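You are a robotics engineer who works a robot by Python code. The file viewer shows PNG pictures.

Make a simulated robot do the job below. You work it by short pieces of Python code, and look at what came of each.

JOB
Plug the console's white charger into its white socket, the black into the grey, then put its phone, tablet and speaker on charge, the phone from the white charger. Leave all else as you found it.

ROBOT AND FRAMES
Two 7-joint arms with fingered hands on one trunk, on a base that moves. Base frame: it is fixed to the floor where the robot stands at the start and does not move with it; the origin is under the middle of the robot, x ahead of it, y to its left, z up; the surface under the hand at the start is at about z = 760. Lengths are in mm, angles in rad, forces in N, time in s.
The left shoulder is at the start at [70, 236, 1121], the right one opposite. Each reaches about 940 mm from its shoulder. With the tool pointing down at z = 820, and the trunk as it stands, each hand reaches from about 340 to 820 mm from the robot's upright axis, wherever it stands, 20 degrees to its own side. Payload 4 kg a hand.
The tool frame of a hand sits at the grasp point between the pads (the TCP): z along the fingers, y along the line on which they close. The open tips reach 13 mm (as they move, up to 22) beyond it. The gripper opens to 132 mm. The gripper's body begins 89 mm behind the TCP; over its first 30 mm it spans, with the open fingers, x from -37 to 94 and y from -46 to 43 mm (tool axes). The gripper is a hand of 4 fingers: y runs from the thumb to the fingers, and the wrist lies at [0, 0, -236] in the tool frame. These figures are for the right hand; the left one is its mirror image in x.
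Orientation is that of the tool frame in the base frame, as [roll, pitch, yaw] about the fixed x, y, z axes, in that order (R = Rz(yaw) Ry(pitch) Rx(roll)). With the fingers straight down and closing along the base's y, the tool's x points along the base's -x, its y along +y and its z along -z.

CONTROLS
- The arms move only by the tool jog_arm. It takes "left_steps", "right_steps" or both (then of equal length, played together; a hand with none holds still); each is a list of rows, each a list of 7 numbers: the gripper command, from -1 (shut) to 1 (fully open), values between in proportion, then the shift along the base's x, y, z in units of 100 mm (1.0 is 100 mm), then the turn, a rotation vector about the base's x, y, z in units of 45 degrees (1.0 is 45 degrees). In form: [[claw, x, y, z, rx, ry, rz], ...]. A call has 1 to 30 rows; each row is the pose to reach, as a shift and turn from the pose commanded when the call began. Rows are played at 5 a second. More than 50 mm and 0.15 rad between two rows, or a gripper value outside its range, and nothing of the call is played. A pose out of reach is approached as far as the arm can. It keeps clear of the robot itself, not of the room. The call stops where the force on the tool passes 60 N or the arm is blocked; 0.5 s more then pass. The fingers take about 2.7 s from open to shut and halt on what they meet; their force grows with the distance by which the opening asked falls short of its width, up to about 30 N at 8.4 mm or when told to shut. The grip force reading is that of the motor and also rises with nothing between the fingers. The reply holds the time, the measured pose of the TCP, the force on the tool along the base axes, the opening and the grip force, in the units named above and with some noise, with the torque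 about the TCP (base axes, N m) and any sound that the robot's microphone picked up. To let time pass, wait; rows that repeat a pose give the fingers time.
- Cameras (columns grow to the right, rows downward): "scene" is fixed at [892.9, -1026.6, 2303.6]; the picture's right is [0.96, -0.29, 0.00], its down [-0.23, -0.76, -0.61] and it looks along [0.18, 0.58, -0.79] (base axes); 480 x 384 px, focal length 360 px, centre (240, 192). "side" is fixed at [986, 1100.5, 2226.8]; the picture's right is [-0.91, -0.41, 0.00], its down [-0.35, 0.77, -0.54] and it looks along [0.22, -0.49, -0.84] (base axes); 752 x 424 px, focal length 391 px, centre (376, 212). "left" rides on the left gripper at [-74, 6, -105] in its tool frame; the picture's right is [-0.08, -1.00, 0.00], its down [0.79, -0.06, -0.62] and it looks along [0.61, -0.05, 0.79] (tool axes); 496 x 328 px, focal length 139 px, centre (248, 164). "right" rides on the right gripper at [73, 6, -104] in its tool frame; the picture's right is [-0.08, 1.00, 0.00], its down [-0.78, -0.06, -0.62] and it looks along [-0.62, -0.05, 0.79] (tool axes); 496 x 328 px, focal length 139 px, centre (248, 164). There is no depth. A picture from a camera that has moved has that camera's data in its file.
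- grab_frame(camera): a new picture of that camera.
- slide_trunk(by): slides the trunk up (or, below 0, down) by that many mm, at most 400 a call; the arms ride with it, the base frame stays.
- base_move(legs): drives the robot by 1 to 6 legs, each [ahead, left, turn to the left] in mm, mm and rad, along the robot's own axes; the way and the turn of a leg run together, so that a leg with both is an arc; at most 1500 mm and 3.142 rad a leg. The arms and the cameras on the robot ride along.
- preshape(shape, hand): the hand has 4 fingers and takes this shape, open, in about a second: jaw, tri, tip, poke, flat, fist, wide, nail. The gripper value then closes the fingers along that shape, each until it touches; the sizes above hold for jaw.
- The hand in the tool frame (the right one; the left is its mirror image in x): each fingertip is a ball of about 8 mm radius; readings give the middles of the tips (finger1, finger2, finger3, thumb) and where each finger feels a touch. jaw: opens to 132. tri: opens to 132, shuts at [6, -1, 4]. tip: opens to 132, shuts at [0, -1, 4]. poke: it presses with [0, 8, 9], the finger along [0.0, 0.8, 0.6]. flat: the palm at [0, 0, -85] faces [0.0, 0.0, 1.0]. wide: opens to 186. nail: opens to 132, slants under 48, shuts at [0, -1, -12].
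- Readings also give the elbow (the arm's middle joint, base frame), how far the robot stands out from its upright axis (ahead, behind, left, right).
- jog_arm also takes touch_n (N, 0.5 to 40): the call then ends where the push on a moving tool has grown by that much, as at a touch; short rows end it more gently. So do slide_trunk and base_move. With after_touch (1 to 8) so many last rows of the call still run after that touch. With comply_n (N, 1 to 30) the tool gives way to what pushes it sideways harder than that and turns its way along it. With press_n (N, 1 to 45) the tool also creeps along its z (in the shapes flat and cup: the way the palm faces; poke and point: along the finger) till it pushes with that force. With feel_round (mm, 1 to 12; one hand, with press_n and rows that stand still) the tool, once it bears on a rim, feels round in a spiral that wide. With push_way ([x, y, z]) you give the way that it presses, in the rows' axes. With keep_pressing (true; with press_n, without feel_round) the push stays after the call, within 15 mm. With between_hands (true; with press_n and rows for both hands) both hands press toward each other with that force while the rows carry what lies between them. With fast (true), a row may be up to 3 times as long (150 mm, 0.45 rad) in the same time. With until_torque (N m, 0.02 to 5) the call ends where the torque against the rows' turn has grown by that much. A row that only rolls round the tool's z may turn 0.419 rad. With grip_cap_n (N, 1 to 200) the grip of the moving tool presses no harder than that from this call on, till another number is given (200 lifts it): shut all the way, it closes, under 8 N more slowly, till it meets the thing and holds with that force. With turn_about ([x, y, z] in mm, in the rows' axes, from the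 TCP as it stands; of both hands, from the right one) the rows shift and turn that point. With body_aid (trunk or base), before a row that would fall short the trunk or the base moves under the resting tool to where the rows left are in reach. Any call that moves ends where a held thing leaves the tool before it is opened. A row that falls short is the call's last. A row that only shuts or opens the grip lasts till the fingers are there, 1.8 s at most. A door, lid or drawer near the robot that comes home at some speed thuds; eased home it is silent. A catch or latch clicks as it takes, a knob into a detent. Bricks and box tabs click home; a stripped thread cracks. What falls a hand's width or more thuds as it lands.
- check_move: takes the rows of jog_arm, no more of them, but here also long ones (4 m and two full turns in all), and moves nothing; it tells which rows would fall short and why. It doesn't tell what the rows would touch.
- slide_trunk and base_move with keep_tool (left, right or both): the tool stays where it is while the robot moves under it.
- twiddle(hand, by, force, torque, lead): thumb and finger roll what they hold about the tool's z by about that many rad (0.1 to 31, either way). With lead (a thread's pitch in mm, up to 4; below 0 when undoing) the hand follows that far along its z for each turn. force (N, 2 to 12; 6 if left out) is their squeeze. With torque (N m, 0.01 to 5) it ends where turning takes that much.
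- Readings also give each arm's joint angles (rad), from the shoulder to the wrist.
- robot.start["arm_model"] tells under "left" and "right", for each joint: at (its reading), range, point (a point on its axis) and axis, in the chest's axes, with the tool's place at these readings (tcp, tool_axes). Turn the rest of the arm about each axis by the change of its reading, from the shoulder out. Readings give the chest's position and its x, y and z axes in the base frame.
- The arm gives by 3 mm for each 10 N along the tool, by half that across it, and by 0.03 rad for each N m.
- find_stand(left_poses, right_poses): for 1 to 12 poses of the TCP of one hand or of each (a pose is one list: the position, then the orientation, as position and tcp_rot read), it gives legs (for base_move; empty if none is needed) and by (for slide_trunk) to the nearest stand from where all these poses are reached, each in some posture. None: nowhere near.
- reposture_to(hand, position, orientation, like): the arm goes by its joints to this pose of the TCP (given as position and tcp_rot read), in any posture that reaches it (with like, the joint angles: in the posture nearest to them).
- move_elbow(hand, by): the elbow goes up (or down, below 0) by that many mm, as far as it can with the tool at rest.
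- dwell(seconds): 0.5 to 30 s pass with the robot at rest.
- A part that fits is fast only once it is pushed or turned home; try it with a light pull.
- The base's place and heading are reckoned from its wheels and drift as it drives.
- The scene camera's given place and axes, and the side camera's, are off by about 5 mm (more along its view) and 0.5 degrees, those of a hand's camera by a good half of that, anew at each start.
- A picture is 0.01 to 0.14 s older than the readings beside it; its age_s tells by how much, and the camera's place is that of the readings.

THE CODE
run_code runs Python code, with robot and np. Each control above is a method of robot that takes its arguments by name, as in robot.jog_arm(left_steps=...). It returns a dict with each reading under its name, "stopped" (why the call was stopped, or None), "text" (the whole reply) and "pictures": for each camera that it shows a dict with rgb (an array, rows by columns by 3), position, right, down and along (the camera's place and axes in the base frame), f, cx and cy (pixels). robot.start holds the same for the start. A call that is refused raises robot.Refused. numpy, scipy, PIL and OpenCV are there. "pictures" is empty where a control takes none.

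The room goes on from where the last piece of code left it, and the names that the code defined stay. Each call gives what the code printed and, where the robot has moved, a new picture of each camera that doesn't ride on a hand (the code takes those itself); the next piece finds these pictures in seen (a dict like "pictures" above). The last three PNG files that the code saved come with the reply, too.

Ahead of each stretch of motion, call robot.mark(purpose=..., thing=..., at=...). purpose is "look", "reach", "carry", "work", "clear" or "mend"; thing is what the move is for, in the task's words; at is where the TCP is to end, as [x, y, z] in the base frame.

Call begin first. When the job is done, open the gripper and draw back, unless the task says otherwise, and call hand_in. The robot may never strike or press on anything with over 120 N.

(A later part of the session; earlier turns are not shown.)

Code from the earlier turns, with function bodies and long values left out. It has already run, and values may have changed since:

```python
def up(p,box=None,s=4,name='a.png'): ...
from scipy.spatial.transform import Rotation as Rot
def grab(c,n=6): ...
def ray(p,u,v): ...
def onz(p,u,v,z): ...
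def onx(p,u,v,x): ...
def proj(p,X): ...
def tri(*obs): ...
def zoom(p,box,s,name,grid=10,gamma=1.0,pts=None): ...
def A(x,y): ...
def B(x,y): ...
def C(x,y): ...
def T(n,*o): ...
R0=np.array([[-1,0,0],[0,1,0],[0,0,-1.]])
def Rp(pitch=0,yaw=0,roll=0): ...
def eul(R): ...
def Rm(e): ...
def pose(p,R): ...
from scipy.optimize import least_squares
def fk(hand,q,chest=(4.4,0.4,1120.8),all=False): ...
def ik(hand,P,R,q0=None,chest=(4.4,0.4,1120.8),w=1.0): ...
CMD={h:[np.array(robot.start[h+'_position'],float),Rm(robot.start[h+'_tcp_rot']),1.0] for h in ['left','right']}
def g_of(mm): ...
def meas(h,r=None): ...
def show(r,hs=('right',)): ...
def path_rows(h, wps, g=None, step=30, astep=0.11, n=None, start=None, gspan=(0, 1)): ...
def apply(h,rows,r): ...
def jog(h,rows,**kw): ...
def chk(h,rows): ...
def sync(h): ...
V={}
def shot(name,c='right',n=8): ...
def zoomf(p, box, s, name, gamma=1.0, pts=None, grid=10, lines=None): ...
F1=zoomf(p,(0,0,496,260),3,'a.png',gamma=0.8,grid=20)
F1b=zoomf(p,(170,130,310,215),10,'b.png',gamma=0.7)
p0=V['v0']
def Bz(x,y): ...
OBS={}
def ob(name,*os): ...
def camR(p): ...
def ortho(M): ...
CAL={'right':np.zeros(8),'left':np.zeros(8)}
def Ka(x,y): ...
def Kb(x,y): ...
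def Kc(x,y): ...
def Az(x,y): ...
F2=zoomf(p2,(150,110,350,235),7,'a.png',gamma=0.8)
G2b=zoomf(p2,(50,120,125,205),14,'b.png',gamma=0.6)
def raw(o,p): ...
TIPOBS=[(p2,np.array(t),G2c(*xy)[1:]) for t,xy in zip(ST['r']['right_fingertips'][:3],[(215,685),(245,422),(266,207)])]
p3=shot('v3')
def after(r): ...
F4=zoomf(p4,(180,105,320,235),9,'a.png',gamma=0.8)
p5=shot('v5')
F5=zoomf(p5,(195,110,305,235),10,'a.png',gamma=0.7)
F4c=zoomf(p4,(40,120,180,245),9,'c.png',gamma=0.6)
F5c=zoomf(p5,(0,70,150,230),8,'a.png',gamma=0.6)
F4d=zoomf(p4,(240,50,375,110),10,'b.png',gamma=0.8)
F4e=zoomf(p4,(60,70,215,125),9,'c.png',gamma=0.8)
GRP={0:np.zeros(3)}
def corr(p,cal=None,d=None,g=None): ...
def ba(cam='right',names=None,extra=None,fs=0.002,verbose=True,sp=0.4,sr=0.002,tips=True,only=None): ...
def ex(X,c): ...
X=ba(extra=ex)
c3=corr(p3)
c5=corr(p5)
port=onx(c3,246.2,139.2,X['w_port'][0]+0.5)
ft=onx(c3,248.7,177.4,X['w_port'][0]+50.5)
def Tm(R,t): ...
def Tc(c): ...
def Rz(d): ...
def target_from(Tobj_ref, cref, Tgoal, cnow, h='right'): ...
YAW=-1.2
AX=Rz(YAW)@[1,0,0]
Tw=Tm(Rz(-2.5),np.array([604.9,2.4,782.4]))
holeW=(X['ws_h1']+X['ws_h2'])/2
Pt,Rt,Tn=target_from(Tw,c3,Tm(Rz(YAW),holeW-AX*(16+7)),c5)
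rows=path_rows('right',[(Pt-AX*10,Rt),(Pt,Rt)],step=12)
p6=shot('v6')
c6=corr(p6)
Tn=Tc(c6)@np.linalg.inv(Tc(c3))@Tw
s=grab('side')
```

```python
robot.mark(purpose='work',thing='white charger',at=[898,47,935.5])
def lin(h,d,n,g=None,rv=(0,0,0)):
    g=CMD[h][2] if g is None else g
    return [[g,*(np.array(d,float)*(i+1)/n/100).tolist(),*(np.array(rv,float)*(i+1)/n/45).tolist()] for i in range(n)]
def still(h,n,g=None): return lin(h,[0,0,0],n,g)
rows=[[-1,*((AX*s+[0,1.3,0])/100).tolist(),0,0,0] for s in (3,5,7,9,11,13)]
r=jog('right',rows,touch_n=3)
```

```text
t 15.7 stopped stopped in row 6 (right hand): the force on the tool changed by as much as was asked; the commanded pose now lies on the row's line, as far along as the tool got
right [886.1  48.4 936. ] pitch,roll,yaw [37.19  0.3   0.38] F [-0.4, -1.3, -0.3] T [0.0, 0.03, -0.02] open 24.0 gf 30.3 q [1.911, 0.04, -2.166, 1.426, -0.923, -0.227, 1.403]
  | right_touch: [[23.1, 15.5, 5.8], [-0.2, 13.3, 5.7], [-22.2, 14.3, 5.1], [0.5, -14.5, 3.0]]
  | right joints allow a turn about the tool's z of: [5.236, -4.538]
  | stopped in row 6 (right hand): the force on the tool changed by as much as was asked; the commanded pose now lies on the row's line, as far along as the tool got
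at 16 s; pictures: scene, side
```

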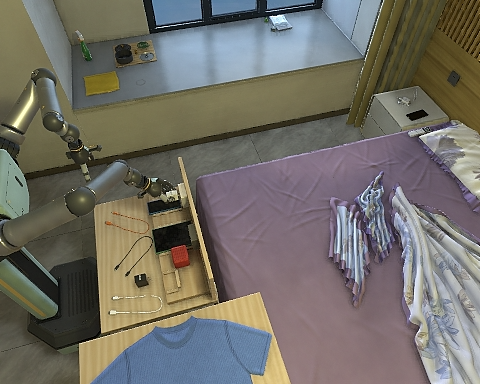

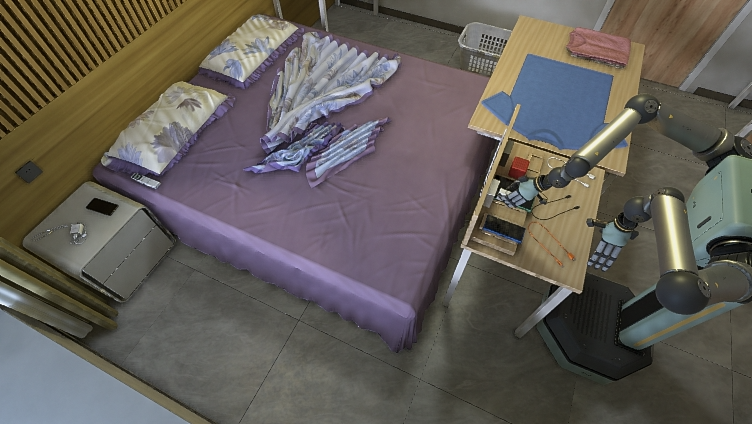

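```python
r=jog('right',still('right',4),press_n=28,feel_round=4,push_way=AX.tolist()); sync('right')
p7=shot('v7'); c7=corr(p7)
F7=zoomf(c7,(195,110,305,235),10,'a.png',gamma=0.7,pts=[X['ws_tl'],X['ws_tr'],X['ws_bl'],X['ws_br']])
s=grab('scene'); zoom(s,(150,170,210,230),14,'b.png')
s=grab('side'); zoom(s,(470,165,540,225),14,'c.png')
```

```text
t 21.6 stopped stopped in row 4 (right hand): it sank and bears again, or is held from two sides; the commanded pose is now the measured one
right [894.2  48.6 934.9] pitch,roll,yaw [35.64  0.12  0.81] F [-7.7, -1.9, 1.1] T [-0.01, -0.06, -0.06] open 24.0 gf 29.8 q [1.89, 0.035, -2.152, 1.356, -0.927, -0.178, 1.342]
  | left_mean force: [0.03, 0.04, -0.02]
  | right_mean force: [-7.1, -0.65, -0.78]
  | right_touch: [[23.4, 15.7, 5.4], [0.1, 14.6, 5.1], [-23.8, 14.6, 5.4], [0.2, -13.2, 2.4]]
  | right joints allow a turn about the tool's z of: [5.236, -4.538]
  | the right tool went since the first touch: [8.9, -0.5, -0.5]
  | stopped in row 4 (right hand): it sank and bears again, or is held from two sides; the commanded pose is now the measured one
at 22 s; pictures: scene, side, a.png, b.png, c.png
```

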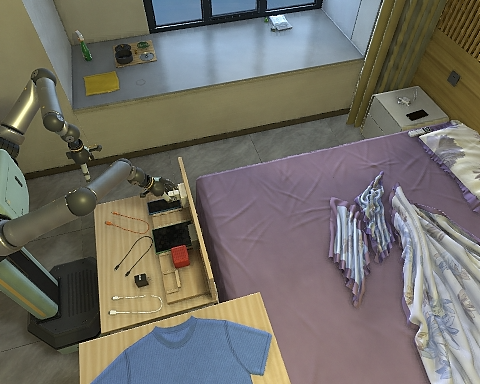

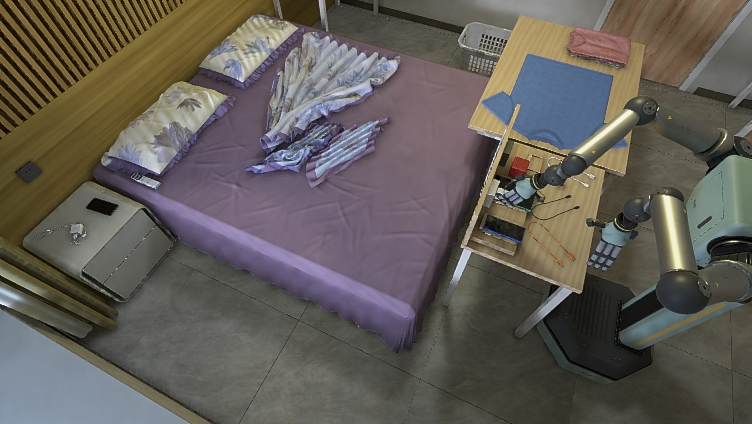

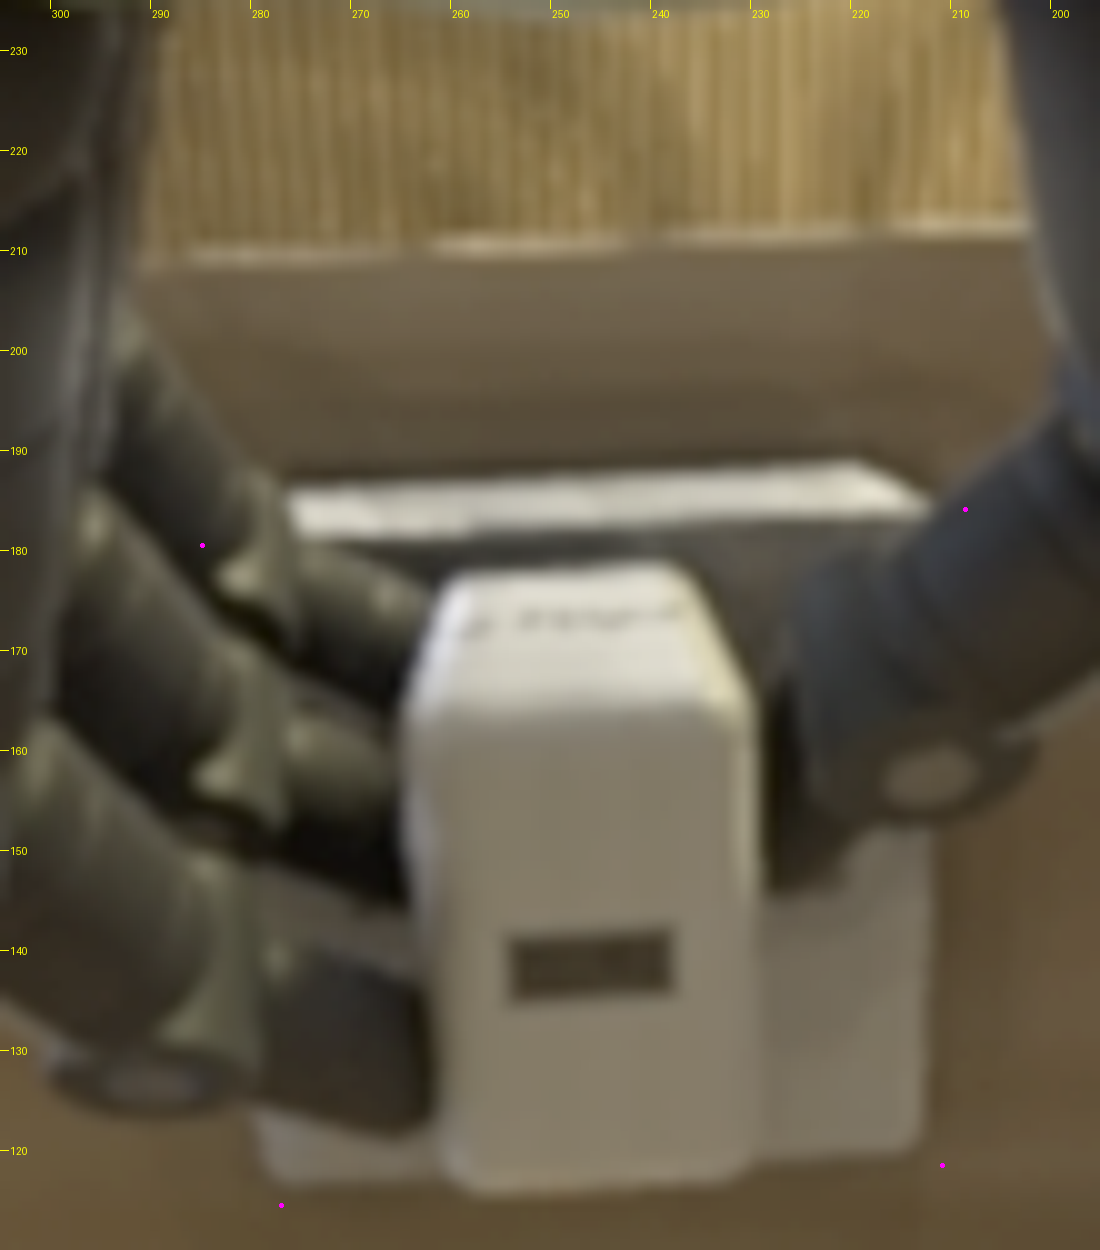

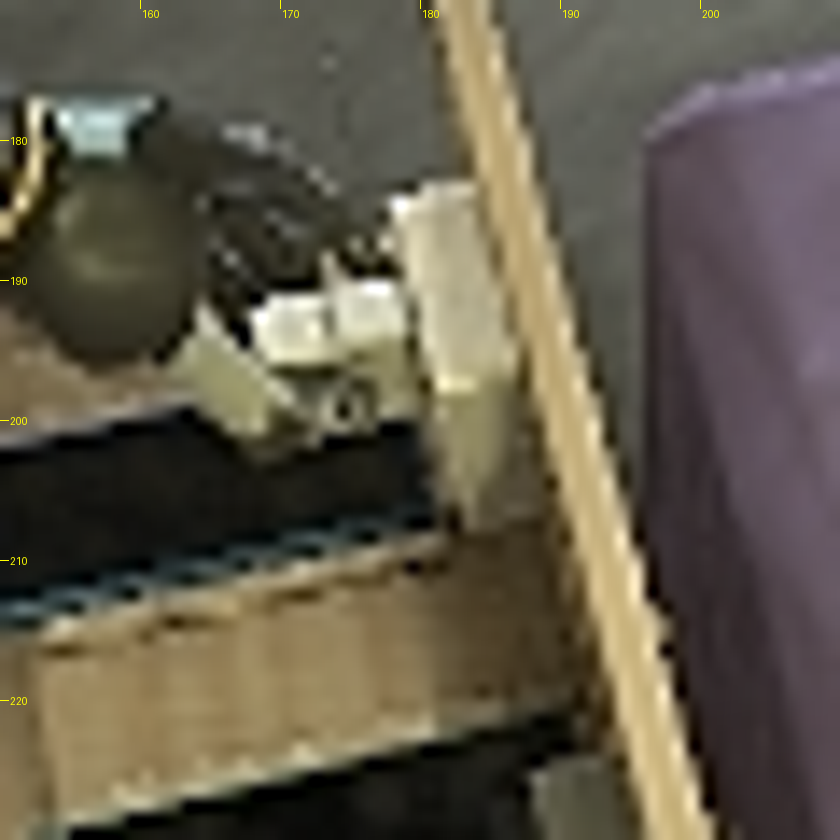

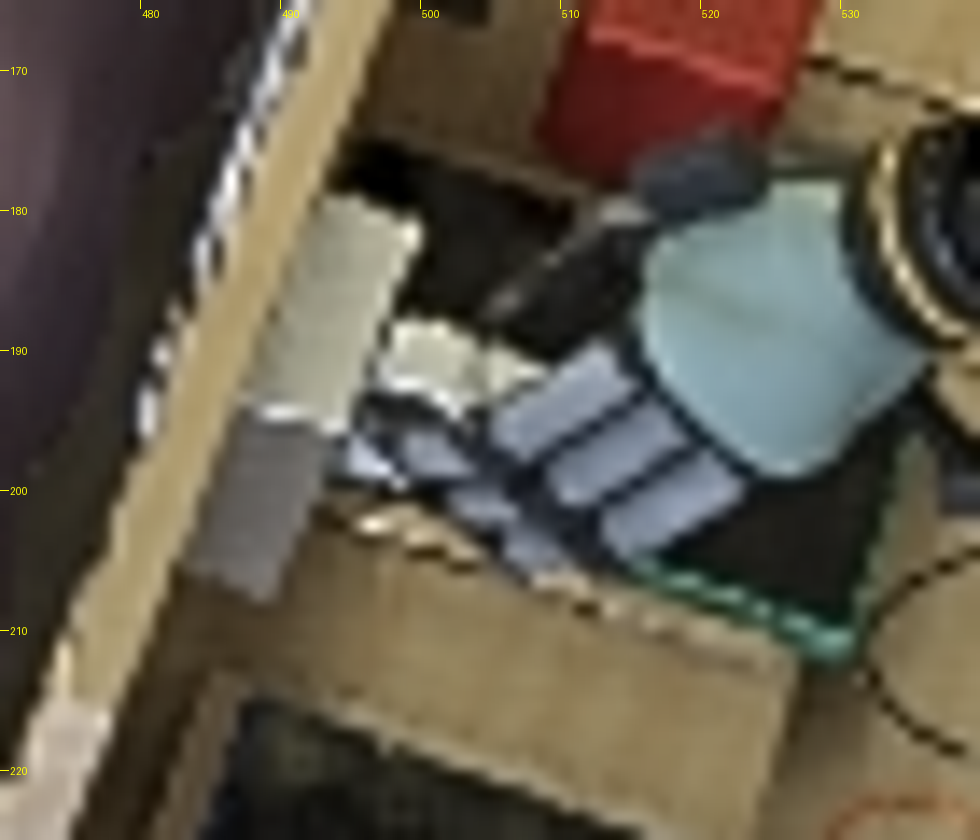

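```python
P_,R_=CMD['right'][:2]
g=g_of(42)
rows=[[g,-0.015,0,0,0,0,0]]*3
r=jog('right',rows)
rows=path_rows('right',[([862,47,931],R_),([838,43,922],Rp(42,0))],step=16)
r=jog('right',rows)
p8=shot('v8'); c8=corr(p8)
F8=zoomf(c8,(195,110,305,235),10,'a.png',gamma=0.7,pts=[X['ws_tl'],X['ws_tr'],X['ws_bl'],X['ws_br']])
SA=grab('scene',20); zoom(SA,(160,175,200,215),20,'b.png')
SB=grab('side',20); zoom(SB,(480,172,520,212),20,'c.png')
```

```text
t 22.6 stopped None
right [894.6  49.1 934.7] pitch,roll,yaw [3.564e+01 3.000e-02 7.400e-01] F [-2.5, -0.8, 0.9] T [0.03, -0.02, 0.02] open 35.5 gf 0.1 q [1.89, 0.033, -2.15, 1.356, -0.929, -0.18, 1.344]
  | left_mean force: [0.2, -0.04, -0.27]
  | right_mean force: [-3.75, -1.41, 0.41]
  | right_touch: [-, -, [-28.1, 22.2, 12.9], -]
  | right joints allow a turn about the tool's z of: [5.236, -4.538]
t 24.4 stopped None
right [841.4  42.7 920.7] pitch,roll,yaw [ 4.194e+01 -7.000e-02 -3.000e-02] F [-1.0, 0.2, 0.5] T [0.01, -0.01, -0.04] open 42.7 gf 0.0 q [1.911, 0.068, -2.161, 1.644, -0.981, -0.438, 1.564]
  | right joints allow a turn about the tool's z of: [1.92, -4.712]
at 24 s; pictures: scene, side, a.png, b.png, c.png
```

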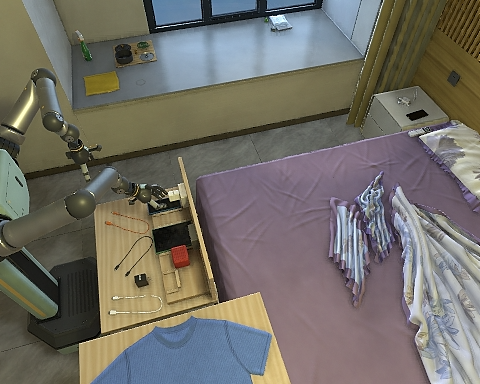

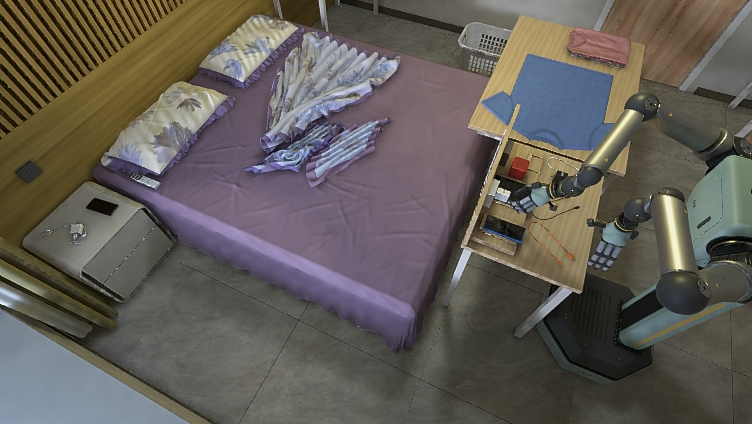

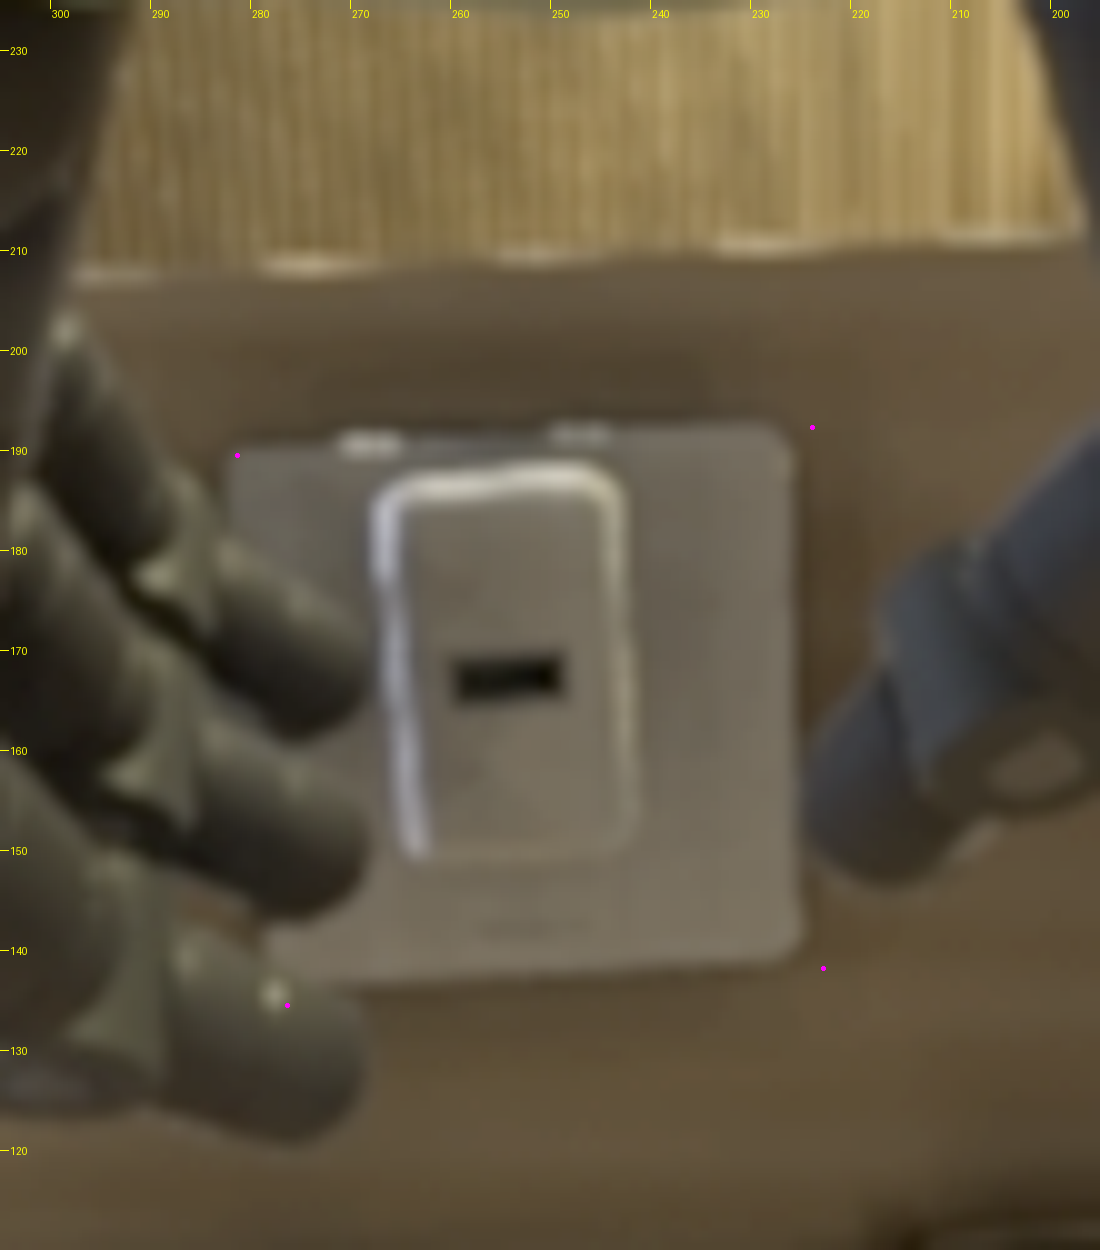

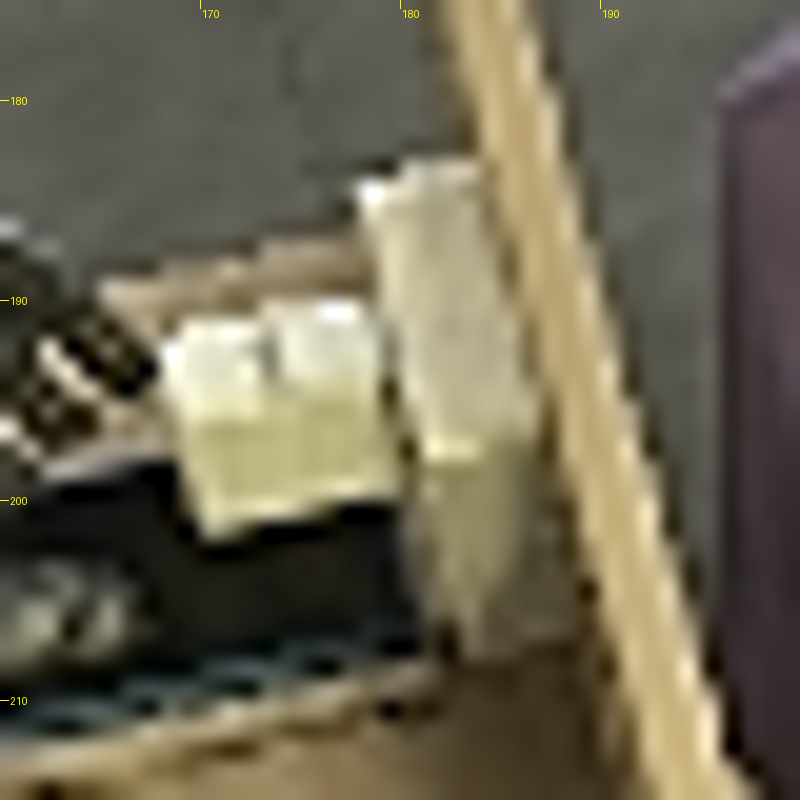

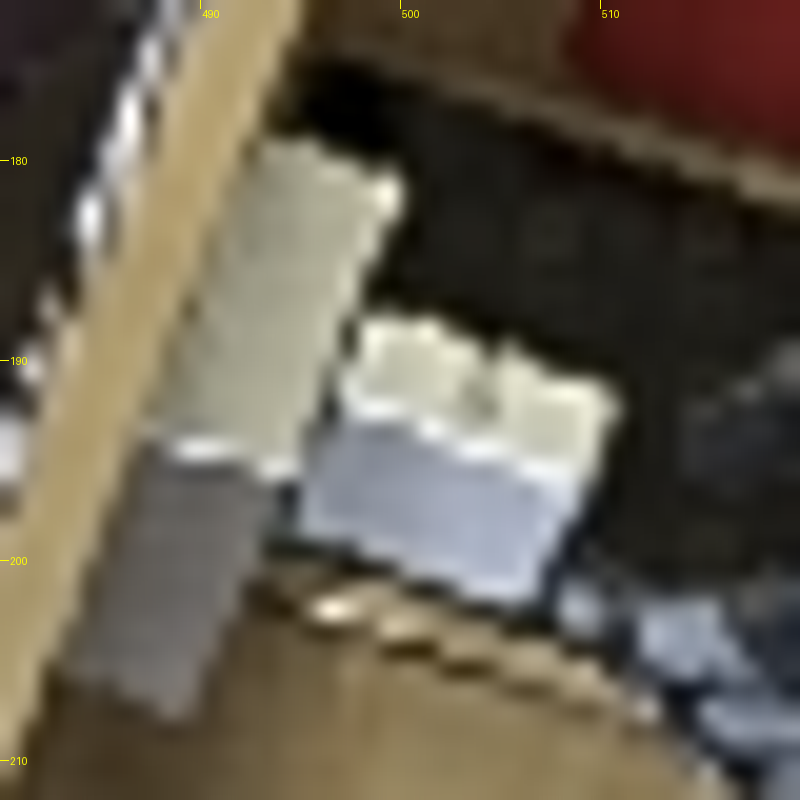

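```python
sync('right')
g=g_of(3)
rows=[[g_of(34),-0.04,-0.01,-0.005,0,0,0],[g_of(20),-0.05,-0.03,-0.01,0,0,0],[g_of(8),-0.04,-0.045,-0.015,0,0,0],[g,-0.02,-0.045,-0.015,0,0,0]]+[[g,x,-0.045,-0.015,0,0,0] for x in (0,0.02,0.04,0.06,0.08)]
r=jog('right',rows,touch_n=3); print(r['right_fingertips'])
```

```text
t 26.6 stopped stopped in row 9 (right hand): the force on the tool changed by as much as was asked; the commanded pose now lies on the row's line, as far along as the tool got
right [844.3  39.2 920.7] pitch,roll,yaw [ 4.194e+01 -1.500e-01  1.000e-02] F [0.8, 1.9, 0.1] T [-0.05, 0.02, 0.08] open 2.7 gf 19.2 q [1.906, 0.08, -2.161, 1.646, -0.976, -0.443, 1.552]
  | right_touch: [-, -, [-27.4, 2.2, 12.3], -]
  | right joints allow a turn about the tool's z of: [1.92, -4.712]
  | stopped in row 9 (right hand): the force on the tool changed by as much as was asked; the commanded pose now lies on the row's line, as far along as the tool got
[[22.6, 1.2, 0.6], [0.5, 8.6, 5.4], [-22.9, 4.6, 3.7], [0.6, -3.4, -1.2]]
at 27 s; pictures: scene, side
```

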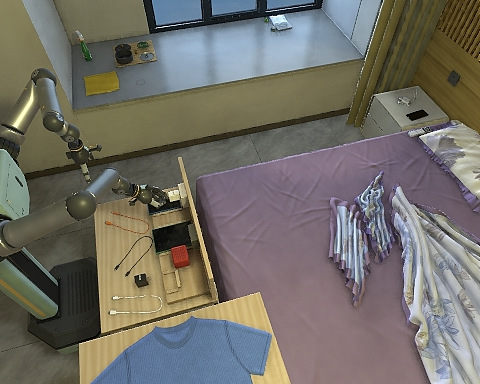

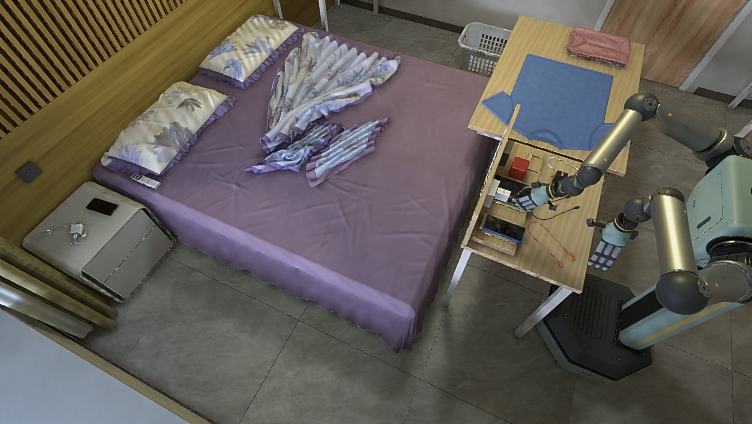

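```python
r=jog('right',still('right',7),press_n=26,push_way=AX.tolist()); sync('right'); print(r['right_fingertips'])
SA2=grab('scene',20); zoom(SA2,(160,175,200,215),20,'b.png')
SB2=grab('side',20); zoom(SB2,(480,172,520,212),20,'c.png')
```

```text
t 28.5 stopped None
right [846.8  40.9 919.8] pitch,roll,yaw [42.11 -0.24  0.33] F [-28.7, -3.3, 2.2] T [0.01, -0.45, 0.09] open 3.7 gf 0.0 q [1.894, 0.08, -2.164, 1.616, -0.955, -0.435, 1.515]
  | left_mean force: [0.43, 0.02, 0.02]
  | right_mean force: [-19.71, -1.17, 0.95]
  | right_touch: [-, -, [-27.6, 5.4, 7.9], -]
  | right joints allow a turn about the tool's z of: [5.236, -4.712]
  | heard: snap
[[23.2, 8.9, 5.2], [-0.5, 9.8, 5.7], [-23.6, 4.6, 3.3], [0.1, -10.5, 3.4]]
at 28 s; pictures: scene, side, b.png, c.png
```

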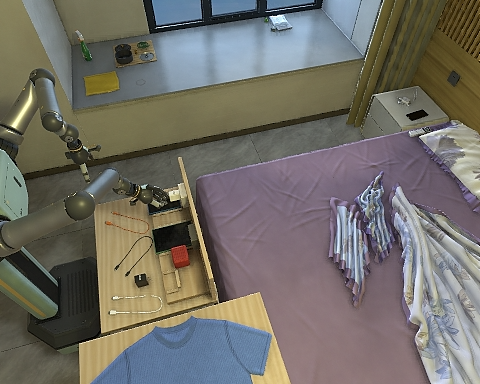

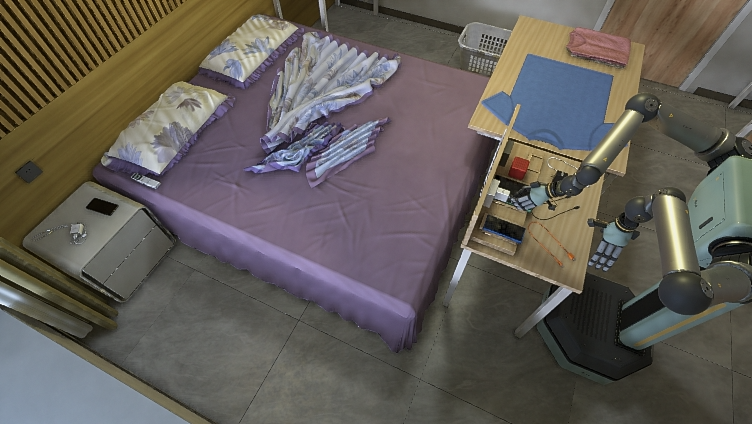

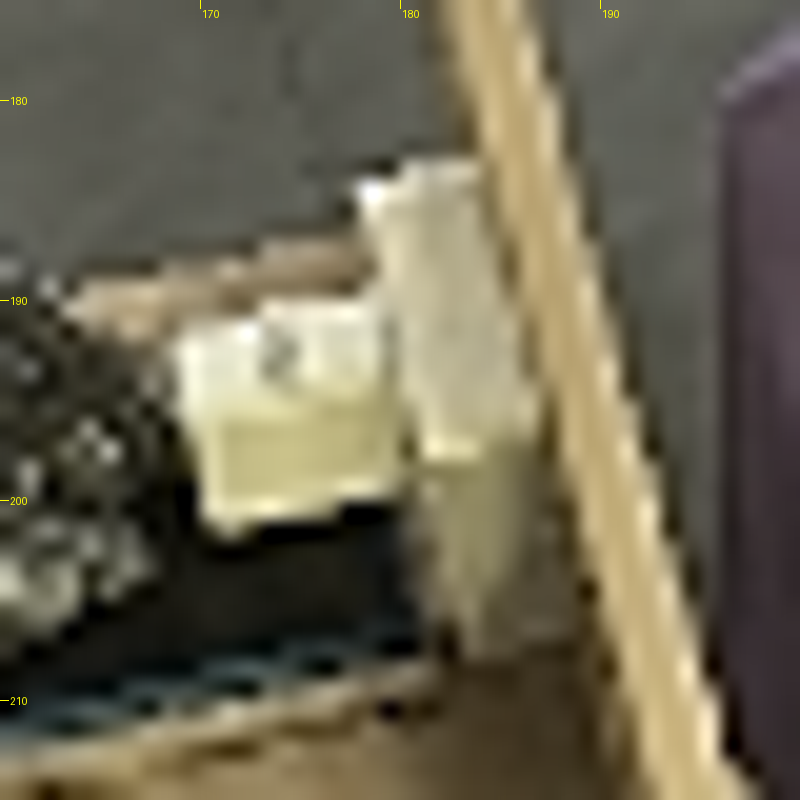

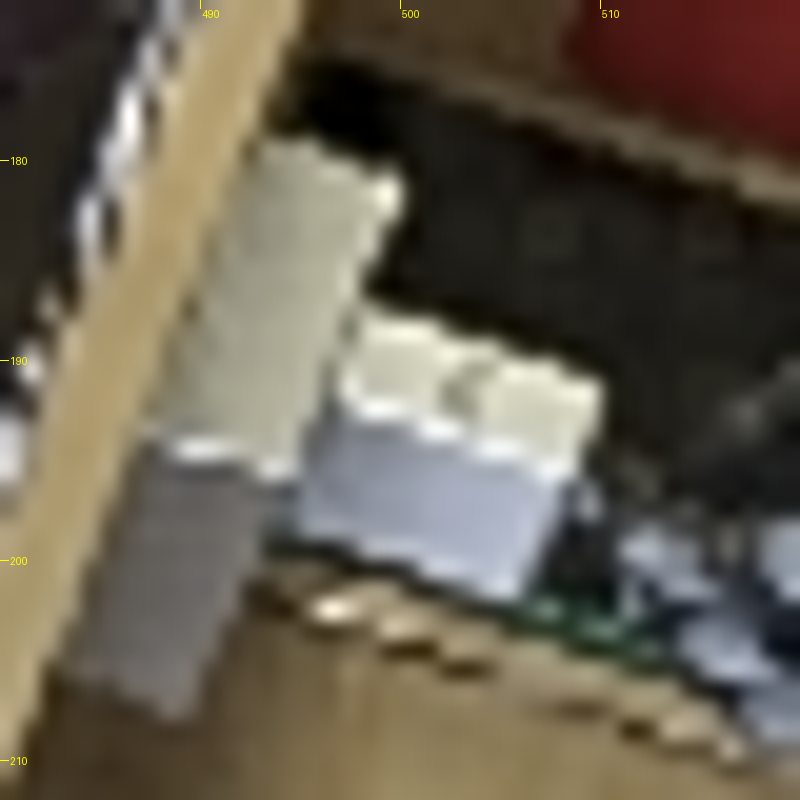

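```python
robot.mark(purpose='reach',thing='black charger',at=[662,-267,794])
sync('right'); CMD['right'][0]=CMD['right'][0]+[4,0,0]
rows=path_rows('right',[([800,35,922],Rp(42)),([690,-150,900],Rp(44)),([632,-267,852],Rp(46,-1))],g=g_of(66),step=36,gspan=(0.25,1))
t=chk('right',rows)
if t.startswith('every'):
    r=jog('right',rows)
    p9=shot('v9'); c9=corr(p9)
    F9=zoomf(p9,(205,75,295,175),12,'a.png',gamma=0.5)
    F9b=zoomf(p9,(0,0,496,260),3,'b.png',gamma=0.8,grid=20)
    print(p9['position'],[proj(c9,X[k]).round(1) for k in ('k_tl','k_tr','k_bl','k_br','k_c')])
```

```text
check: every row is in reach
right fingertips at the last pose, as now bent (base frame): [[628.0, -260.0, 832.0], [644.0, -259.0, 848.0], [658.0, -265.0, 866.0], [642.0, -280.0, 850.0]]
t 32.5 stopped None
right [ 639.6 -268.3  850.1] pitch,roll,yaw [45.67  0.34 -1.46] F [0.5, 0.2, -0.6] T [0.0, 0.02, -0.02] open 65.3 gf 0.0 q [1.517, 1.464, -2.217, 2.431, -0.131, -0.951, 0.192]
  | right joints allow a turn about the tool's z of: [2.793, -3.142]
[ 515.8 -259.7  871.2] [array([261.1, 123.7]), array([232.8, 126.2]), array([257.4,  71.1]), array([229.6,  74.8]), array([247. , 109.6])]
at 33 s; pictures: scene, side, a.png, b.png
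```

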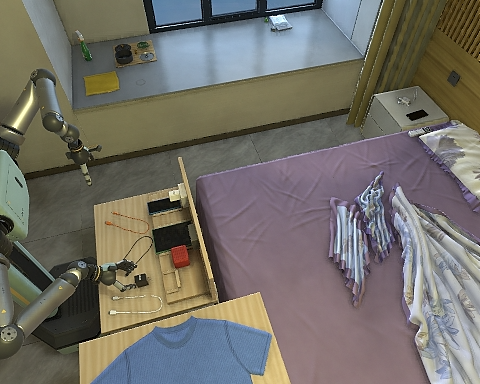

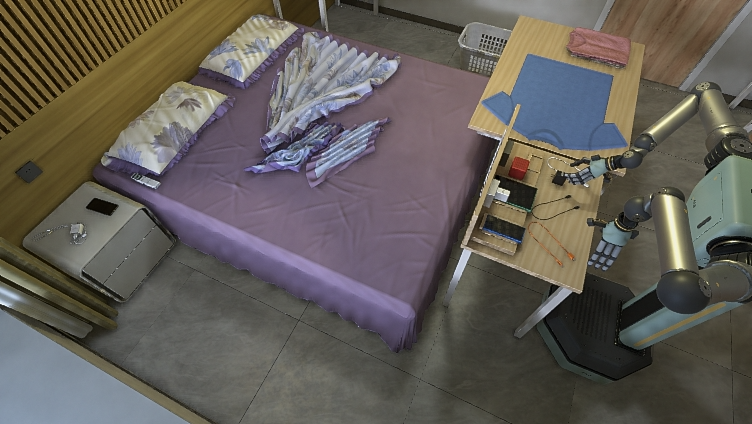

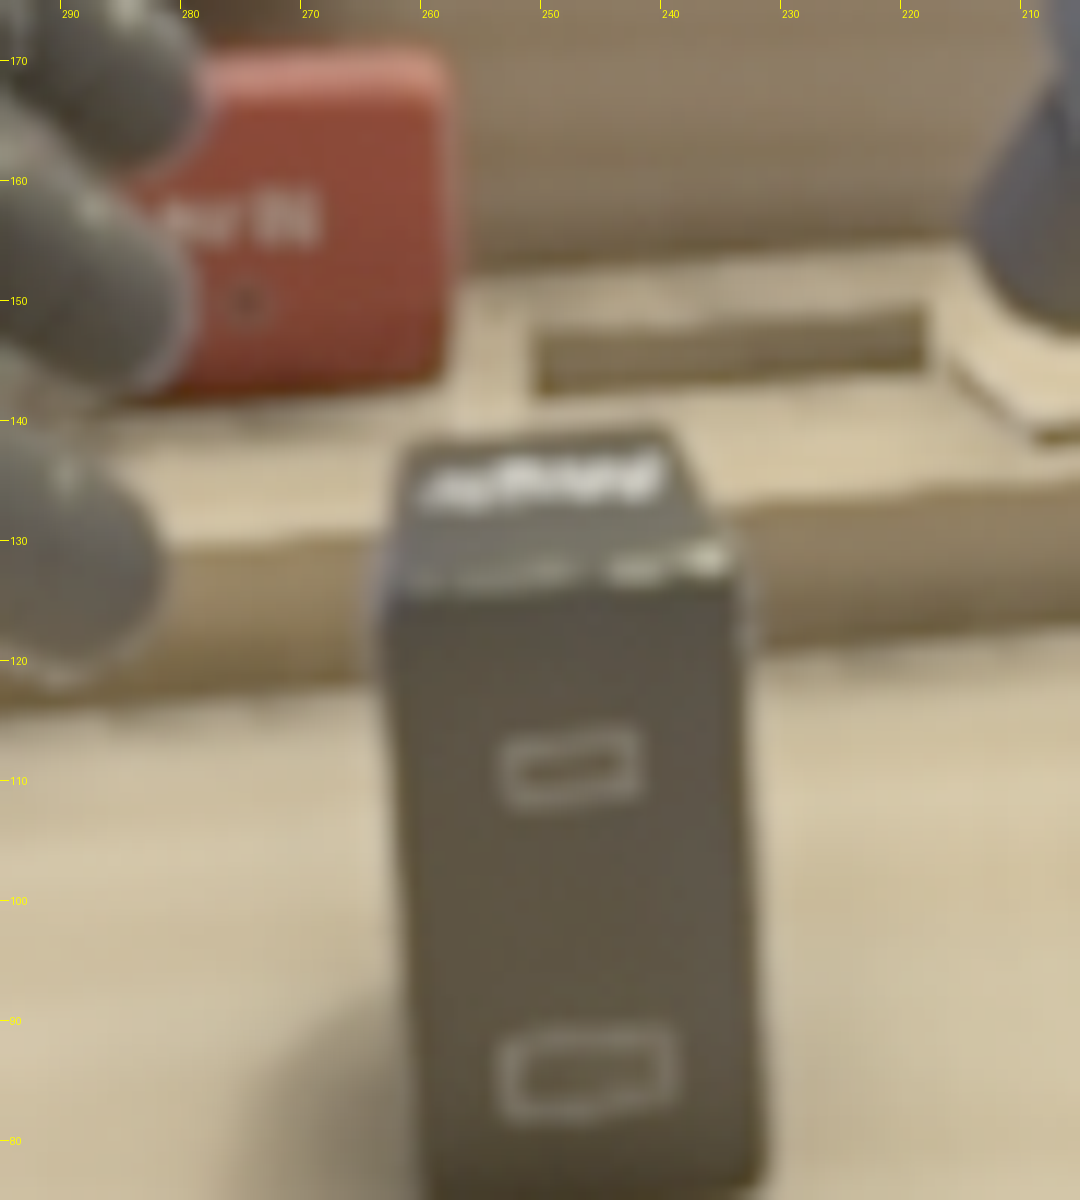

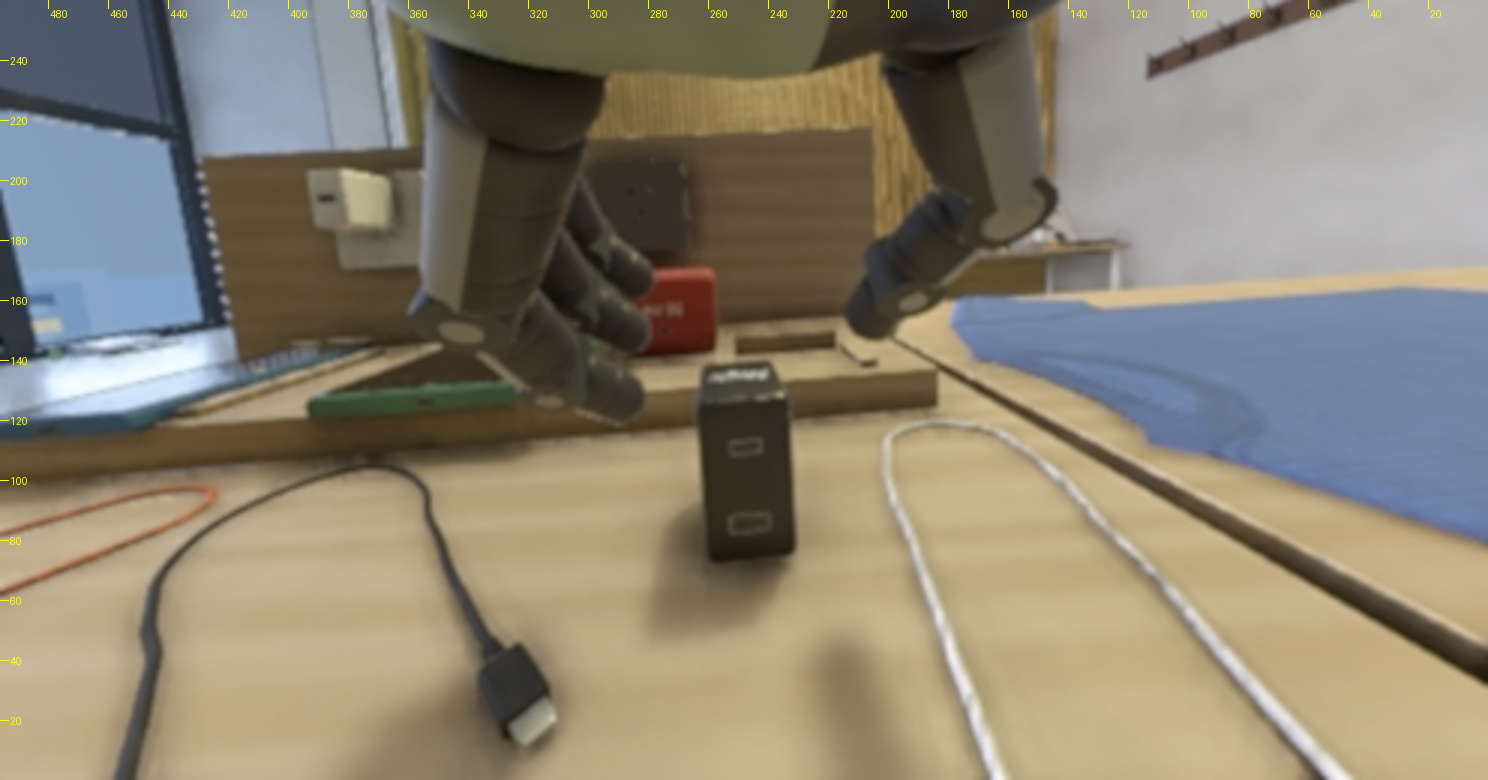

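```python
ob('k_tl',F9(376,600)); ob('k_tr',F9(745,573)); ob('k_c',F9(570,768)); ob('k_bl',F9b(709,562)); ob('k_br',F9b(796,554))
ob('k_a',F9(587,1075),G2b(695,470)); ob('sp_port',F9(246,302)); ob('tab_port',F9b(425,401))
ob('k_fl',F9(398,442),G2b(196,88),Ka(210,148))
ob('bay_tl',F9(532,330),F4c(1008,975)); 
ob('wc_port',F9b(326,198),raw(F8(508,680),p8))
OBS['wc_port']=[]
X=ba(extra=ex,sp=0.7,sr=0.004,only=('k_','gs_h','sp_','tab_','bay'))
c9=corr(p9)
print('front right',onz(c9,*F9(676,425)[1:],X['k_fl'][2]).round(1),'front left',onz(c9,*F9(398,442)[1:],X['k_fl'][2]).round(1), p9['d'])
```

```text
cost 35.1 cal [-0.22  1.91 -7.55] [-0.194  0.115 -0.225] -0.0004 sd [0.92 0.96 2.14] [0.23 0.18 0.14] drift {0: array([ 1.0657,  0.69  , -0.0028])}
k_tl [ 646.6 -251.1  819.4] [2.4 1.3 1.2] [[0.3, 0.5], [0.6, -0.1], [-0.2, 0.0], [-0.2, -0.1]]
k_tr [ 645.8 -282.4  819.5] [2.5 1.3 1.3] [[-0.5, -0.1], [-0.2, 0.3], [0.1, -0.2], [0.2, 0.0]]
k_bl [ 644.8 -251.5  762.6] [2.4 1.3 1.3] [[0.2, 0.3], [0.0, -0.5], [0.1, 0.1], [-0.2, -0.2]]
k_br [ 645.4 -282.3  762. ] [2.5 1.4 1.4] [[-0.2, -0.3], [0.0, -0.1], [0.1, -0.1], [0.1, 0.3]]
k_c [ 643.3 -266.4  804.6] [2.5 1.3 1.3] [[-0.1, -0.1], [0.0, 0.5], [-0.0, -0.1], [0.1, -0.0]]
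tab_rail [772.4 -15.7 790.9] [2.5 1.1 1.4] [[0.1, 0.2], [-0.2, 0.2], [0.2, 0.1], [-0.1, -0.1]]
gs_h1 [ 921.2 -186.3  929. ] [2.8 1.9 1.4] [[0.2, 0.1], [-0.0, 0.1], [-0.0, 0.1]]
gs_h2 [ 920.8 -202.3  929. ] [2.8 2.  1.4] [[-0.2, 0.1], [-0.0, 0.2], [0.1, -0.0]]
gs_h3 [ 921.2 -186.7  900. ] [2.8 2.  1.4] [[-0.0, -0.1], [0.0, 0.0]]
gs_h4 [ 920.9 -202.2  900. ] [2.8 2.1 1.4] [[-0.1, 0.1], [0.0, -0.0]]
sp_port [ 822.7 -219.8  811.1] [2.5 1.5 1.3] [[0.3, 0.0], [-0.1, -0.0], [-0.0, -0.0], [-0.1, 0.0]]
tab_port [750.5 -91.2 794.5] [2.3 1.3 1.3] [[0.1, 0.1], [-0.1, -0.3], [-1.8, 0.2], [0.2, -0.1]]
k_a [ 643.  -266.3  776.9] [2.5 1.3 1.3] [[0.0, 0.0], [-0.0, -0.0]]
k_fl [ 691.7 -251.9  819.5] [2.5 1.4 1.3] [[-0.1, -0.3], [-0.2, 0.7], [1.0, -0.0]]
bay_tl [ 831.  -273.8  800.8] [2.7 1.9 1.6] [[-0.0, 0.5], [0.0, -0.3]]
front right [ 691.4 -283.2  819.5] front left [ 693.2 -251.7  819.5] [-8.89901546e-02 -3.96863580e-01 -1.24830125e-01  2.24467535e-04
  1.54286662e-03 -2.19937092e-03]
at 33 s; pictures: none, as the robot has not moved
```

```python
sync('right')
rows=path_rows('right',[([652,-267.3,820],Rp(46,-1)),([660.5,-267.3,794.5],Rp(46,-1))],g=g_of(56),step=18)
r=jog('right',rows)
p10=shot('v10'); c10=corr(p10)
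tips=[p10['P']+p10['R']@np.array(t) for t in r['right_fingertips']]; print(np.round(tips,1))
F10=zoomf(c10,(195,100,305,225),10,'a.png',gamma=0.6,pts=[X[k] for k in ('k_tl','k_tr','k_bl','k_br','k_c','k_a')]+tips)
```

```text
t 33.9 stopped None
right [ 660.8 -267.9  794.9] pitch,roll,yaw [46.24  0.18 -1.1 ] F [0.9, 0.9, 0.5] T [0.01, -0.02, 0.02] open 56.5 gf 0.0 q [1.297, 1.321, -2.187, 2.26, 0.185, -0.913, 0.012]
  | right joints allow a turn about the tool's z of: [2.967, -3.142]
[[ 649.5 -231.9  774.8]
 [ 665.3 -231.4  791.8]
 [ 681.7 -232.1  807.8]
 [ 662.2 -305.3  792.5]]
at 34 s; pictures: scene, side, a.png
```

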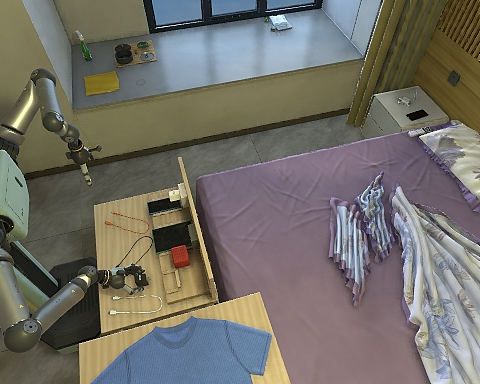

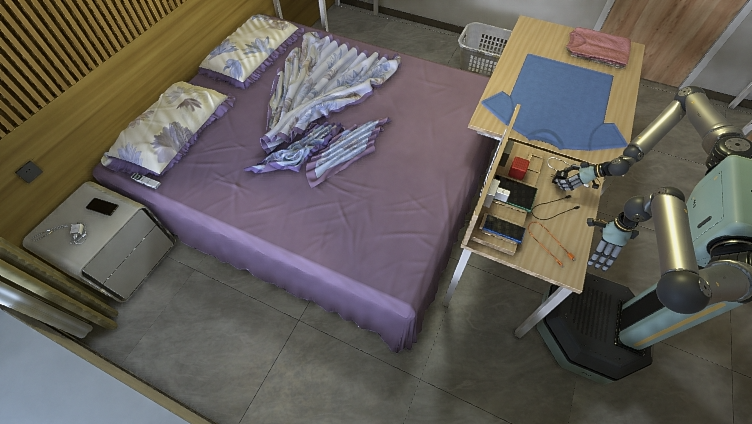

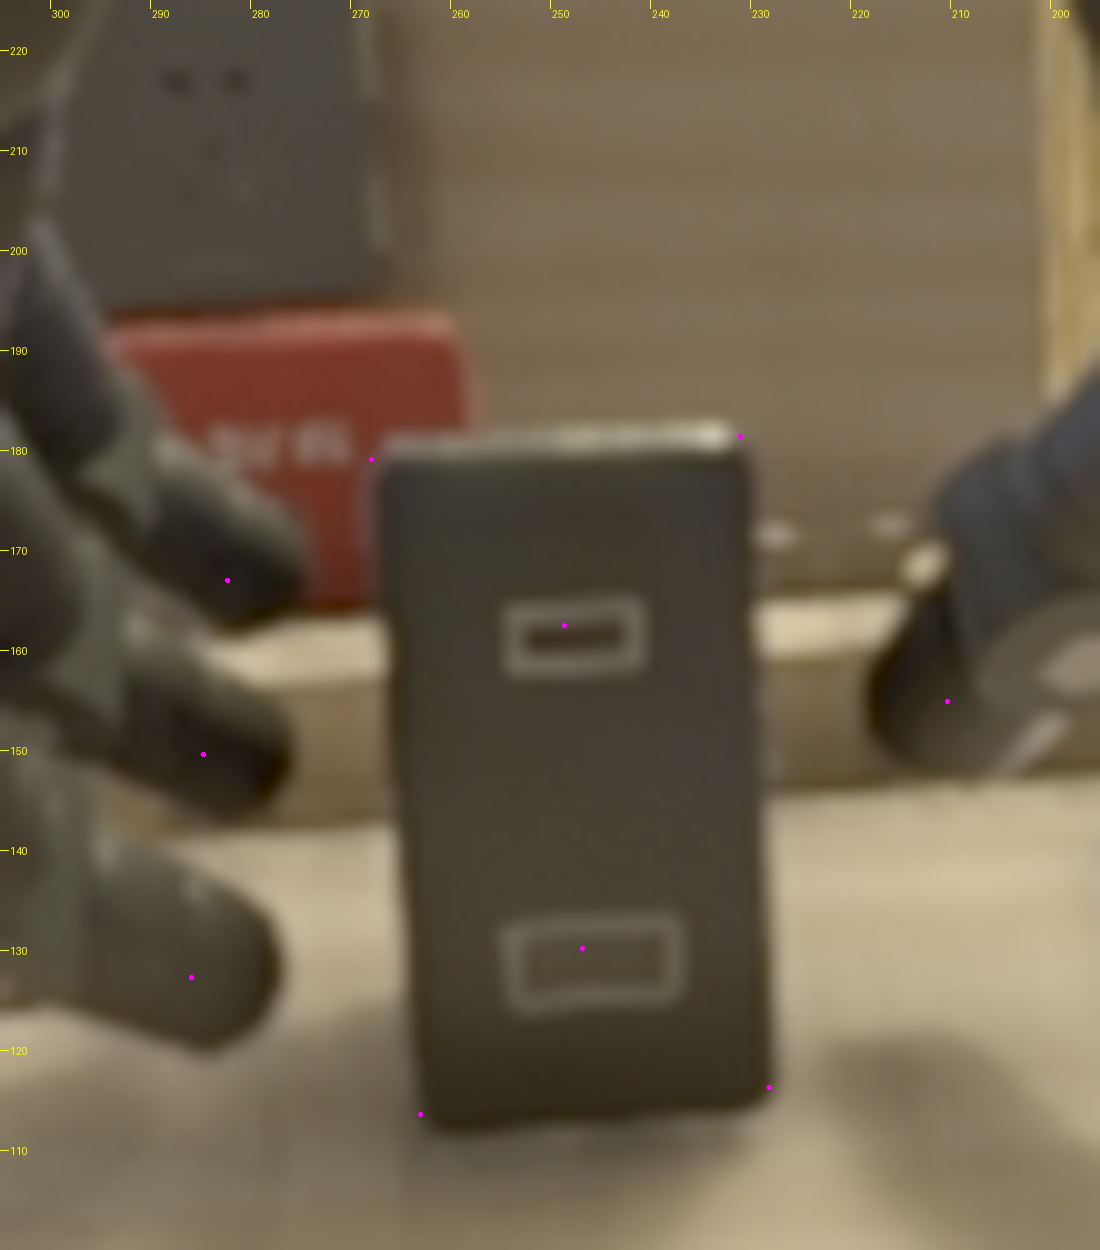

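```python
c9=corr(p9); print('speaker top',onx(c9,*F9(350,52)[1:],890).round(1),onx(c10,*F10(350,312)[1:],826).round(1))
r=jog('right',[[-1,0,0,0,0,0,0],[-1,0,0,0,0,0,0]]); print(r['right_fingertips'])
p11=shot('v11'); c11=corr(p11)
F11=zoomf(p11,(195,100,305,225),10,'a.png',gamma=0.6)
if r['right_opening']>25:
    robot.mark(purpose='carry',thing='black charger',at=[890,-194,933])
    rows=path_rows('right',[([668,-265,835],Rp(46,-1)),([745,-220,890],Rp(46,-1)),([836,-193.5,898],Rp(46,-1))],step=30)
    r=jog('right',rows)
    p12=shot('v12'); c12=corr(p12)
    F12=zoomf(c12,(195,100,305,225),10,'b.png',gamma=0.6,pts=[X[k] for k in ('gs_h1','gs_h2','gs_tr')])
    F12b=zoomf(p12,(0,0,496,260),3,'c.png',gamma=0.8,grid=20)
```

```text
speaker top [ 890.  -238.7  853.6] [ 826.  -236.5  853.6]
t 35.9 stopped None
right [ 660.9 -268.   794.7] pitch,roll,yaw [46.24  0.18 -1.1 ] F [0.2, 0.0, -0.7] T [0.01, 0.01, -0.01] open 29.7 gf 30.3 q [1.297, 1.321, -2.187, 2.26, 0.185, -0.913, 0.014]
  | left_mean force: [0.01, 0.16, 0.14]
  | right_mean force: [-0.08, 0.1, 0.04]
  | right_touch: [[23.1, 16.6, 5.6], [0.5, 16.6, 4.1], [-23.7, 16.8, 5.4], [0.4, -16.8, 2.6]]
  | right joints allow a turn about the tool's z of: [2.967, -3.142]
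[[23.2, 22.2, 5.4], [-0.5, 22.0, 5.1], [-23.4, 22.2, 5.5], [-0.2, -24.0, 2.9]]
t 39.1 stopped None
right [ 836.4 -195.6  900.2] pitch,roll,yaw [46.07 -0.14 -0.98] F [-0.3, -0.2, -1.8] T [0.0, 0.01, -0.01] open 29.7 gf 30.1 q [1.593, 0.901, -1.847, 1.939, -0.812, -0.745, 0.822]
  | right_touch: [[22.8, 16.5, 4.9], [-0.1, 17.1, 4.9], [-23.5, 17.3, 5.2], [0.0, -17.3, 3.4]]
  | right joints allow a turn about the tool's z of: [2.443, -4.014]
at 39 s; pictures: scene, side, a.png, b.png, c.png
```

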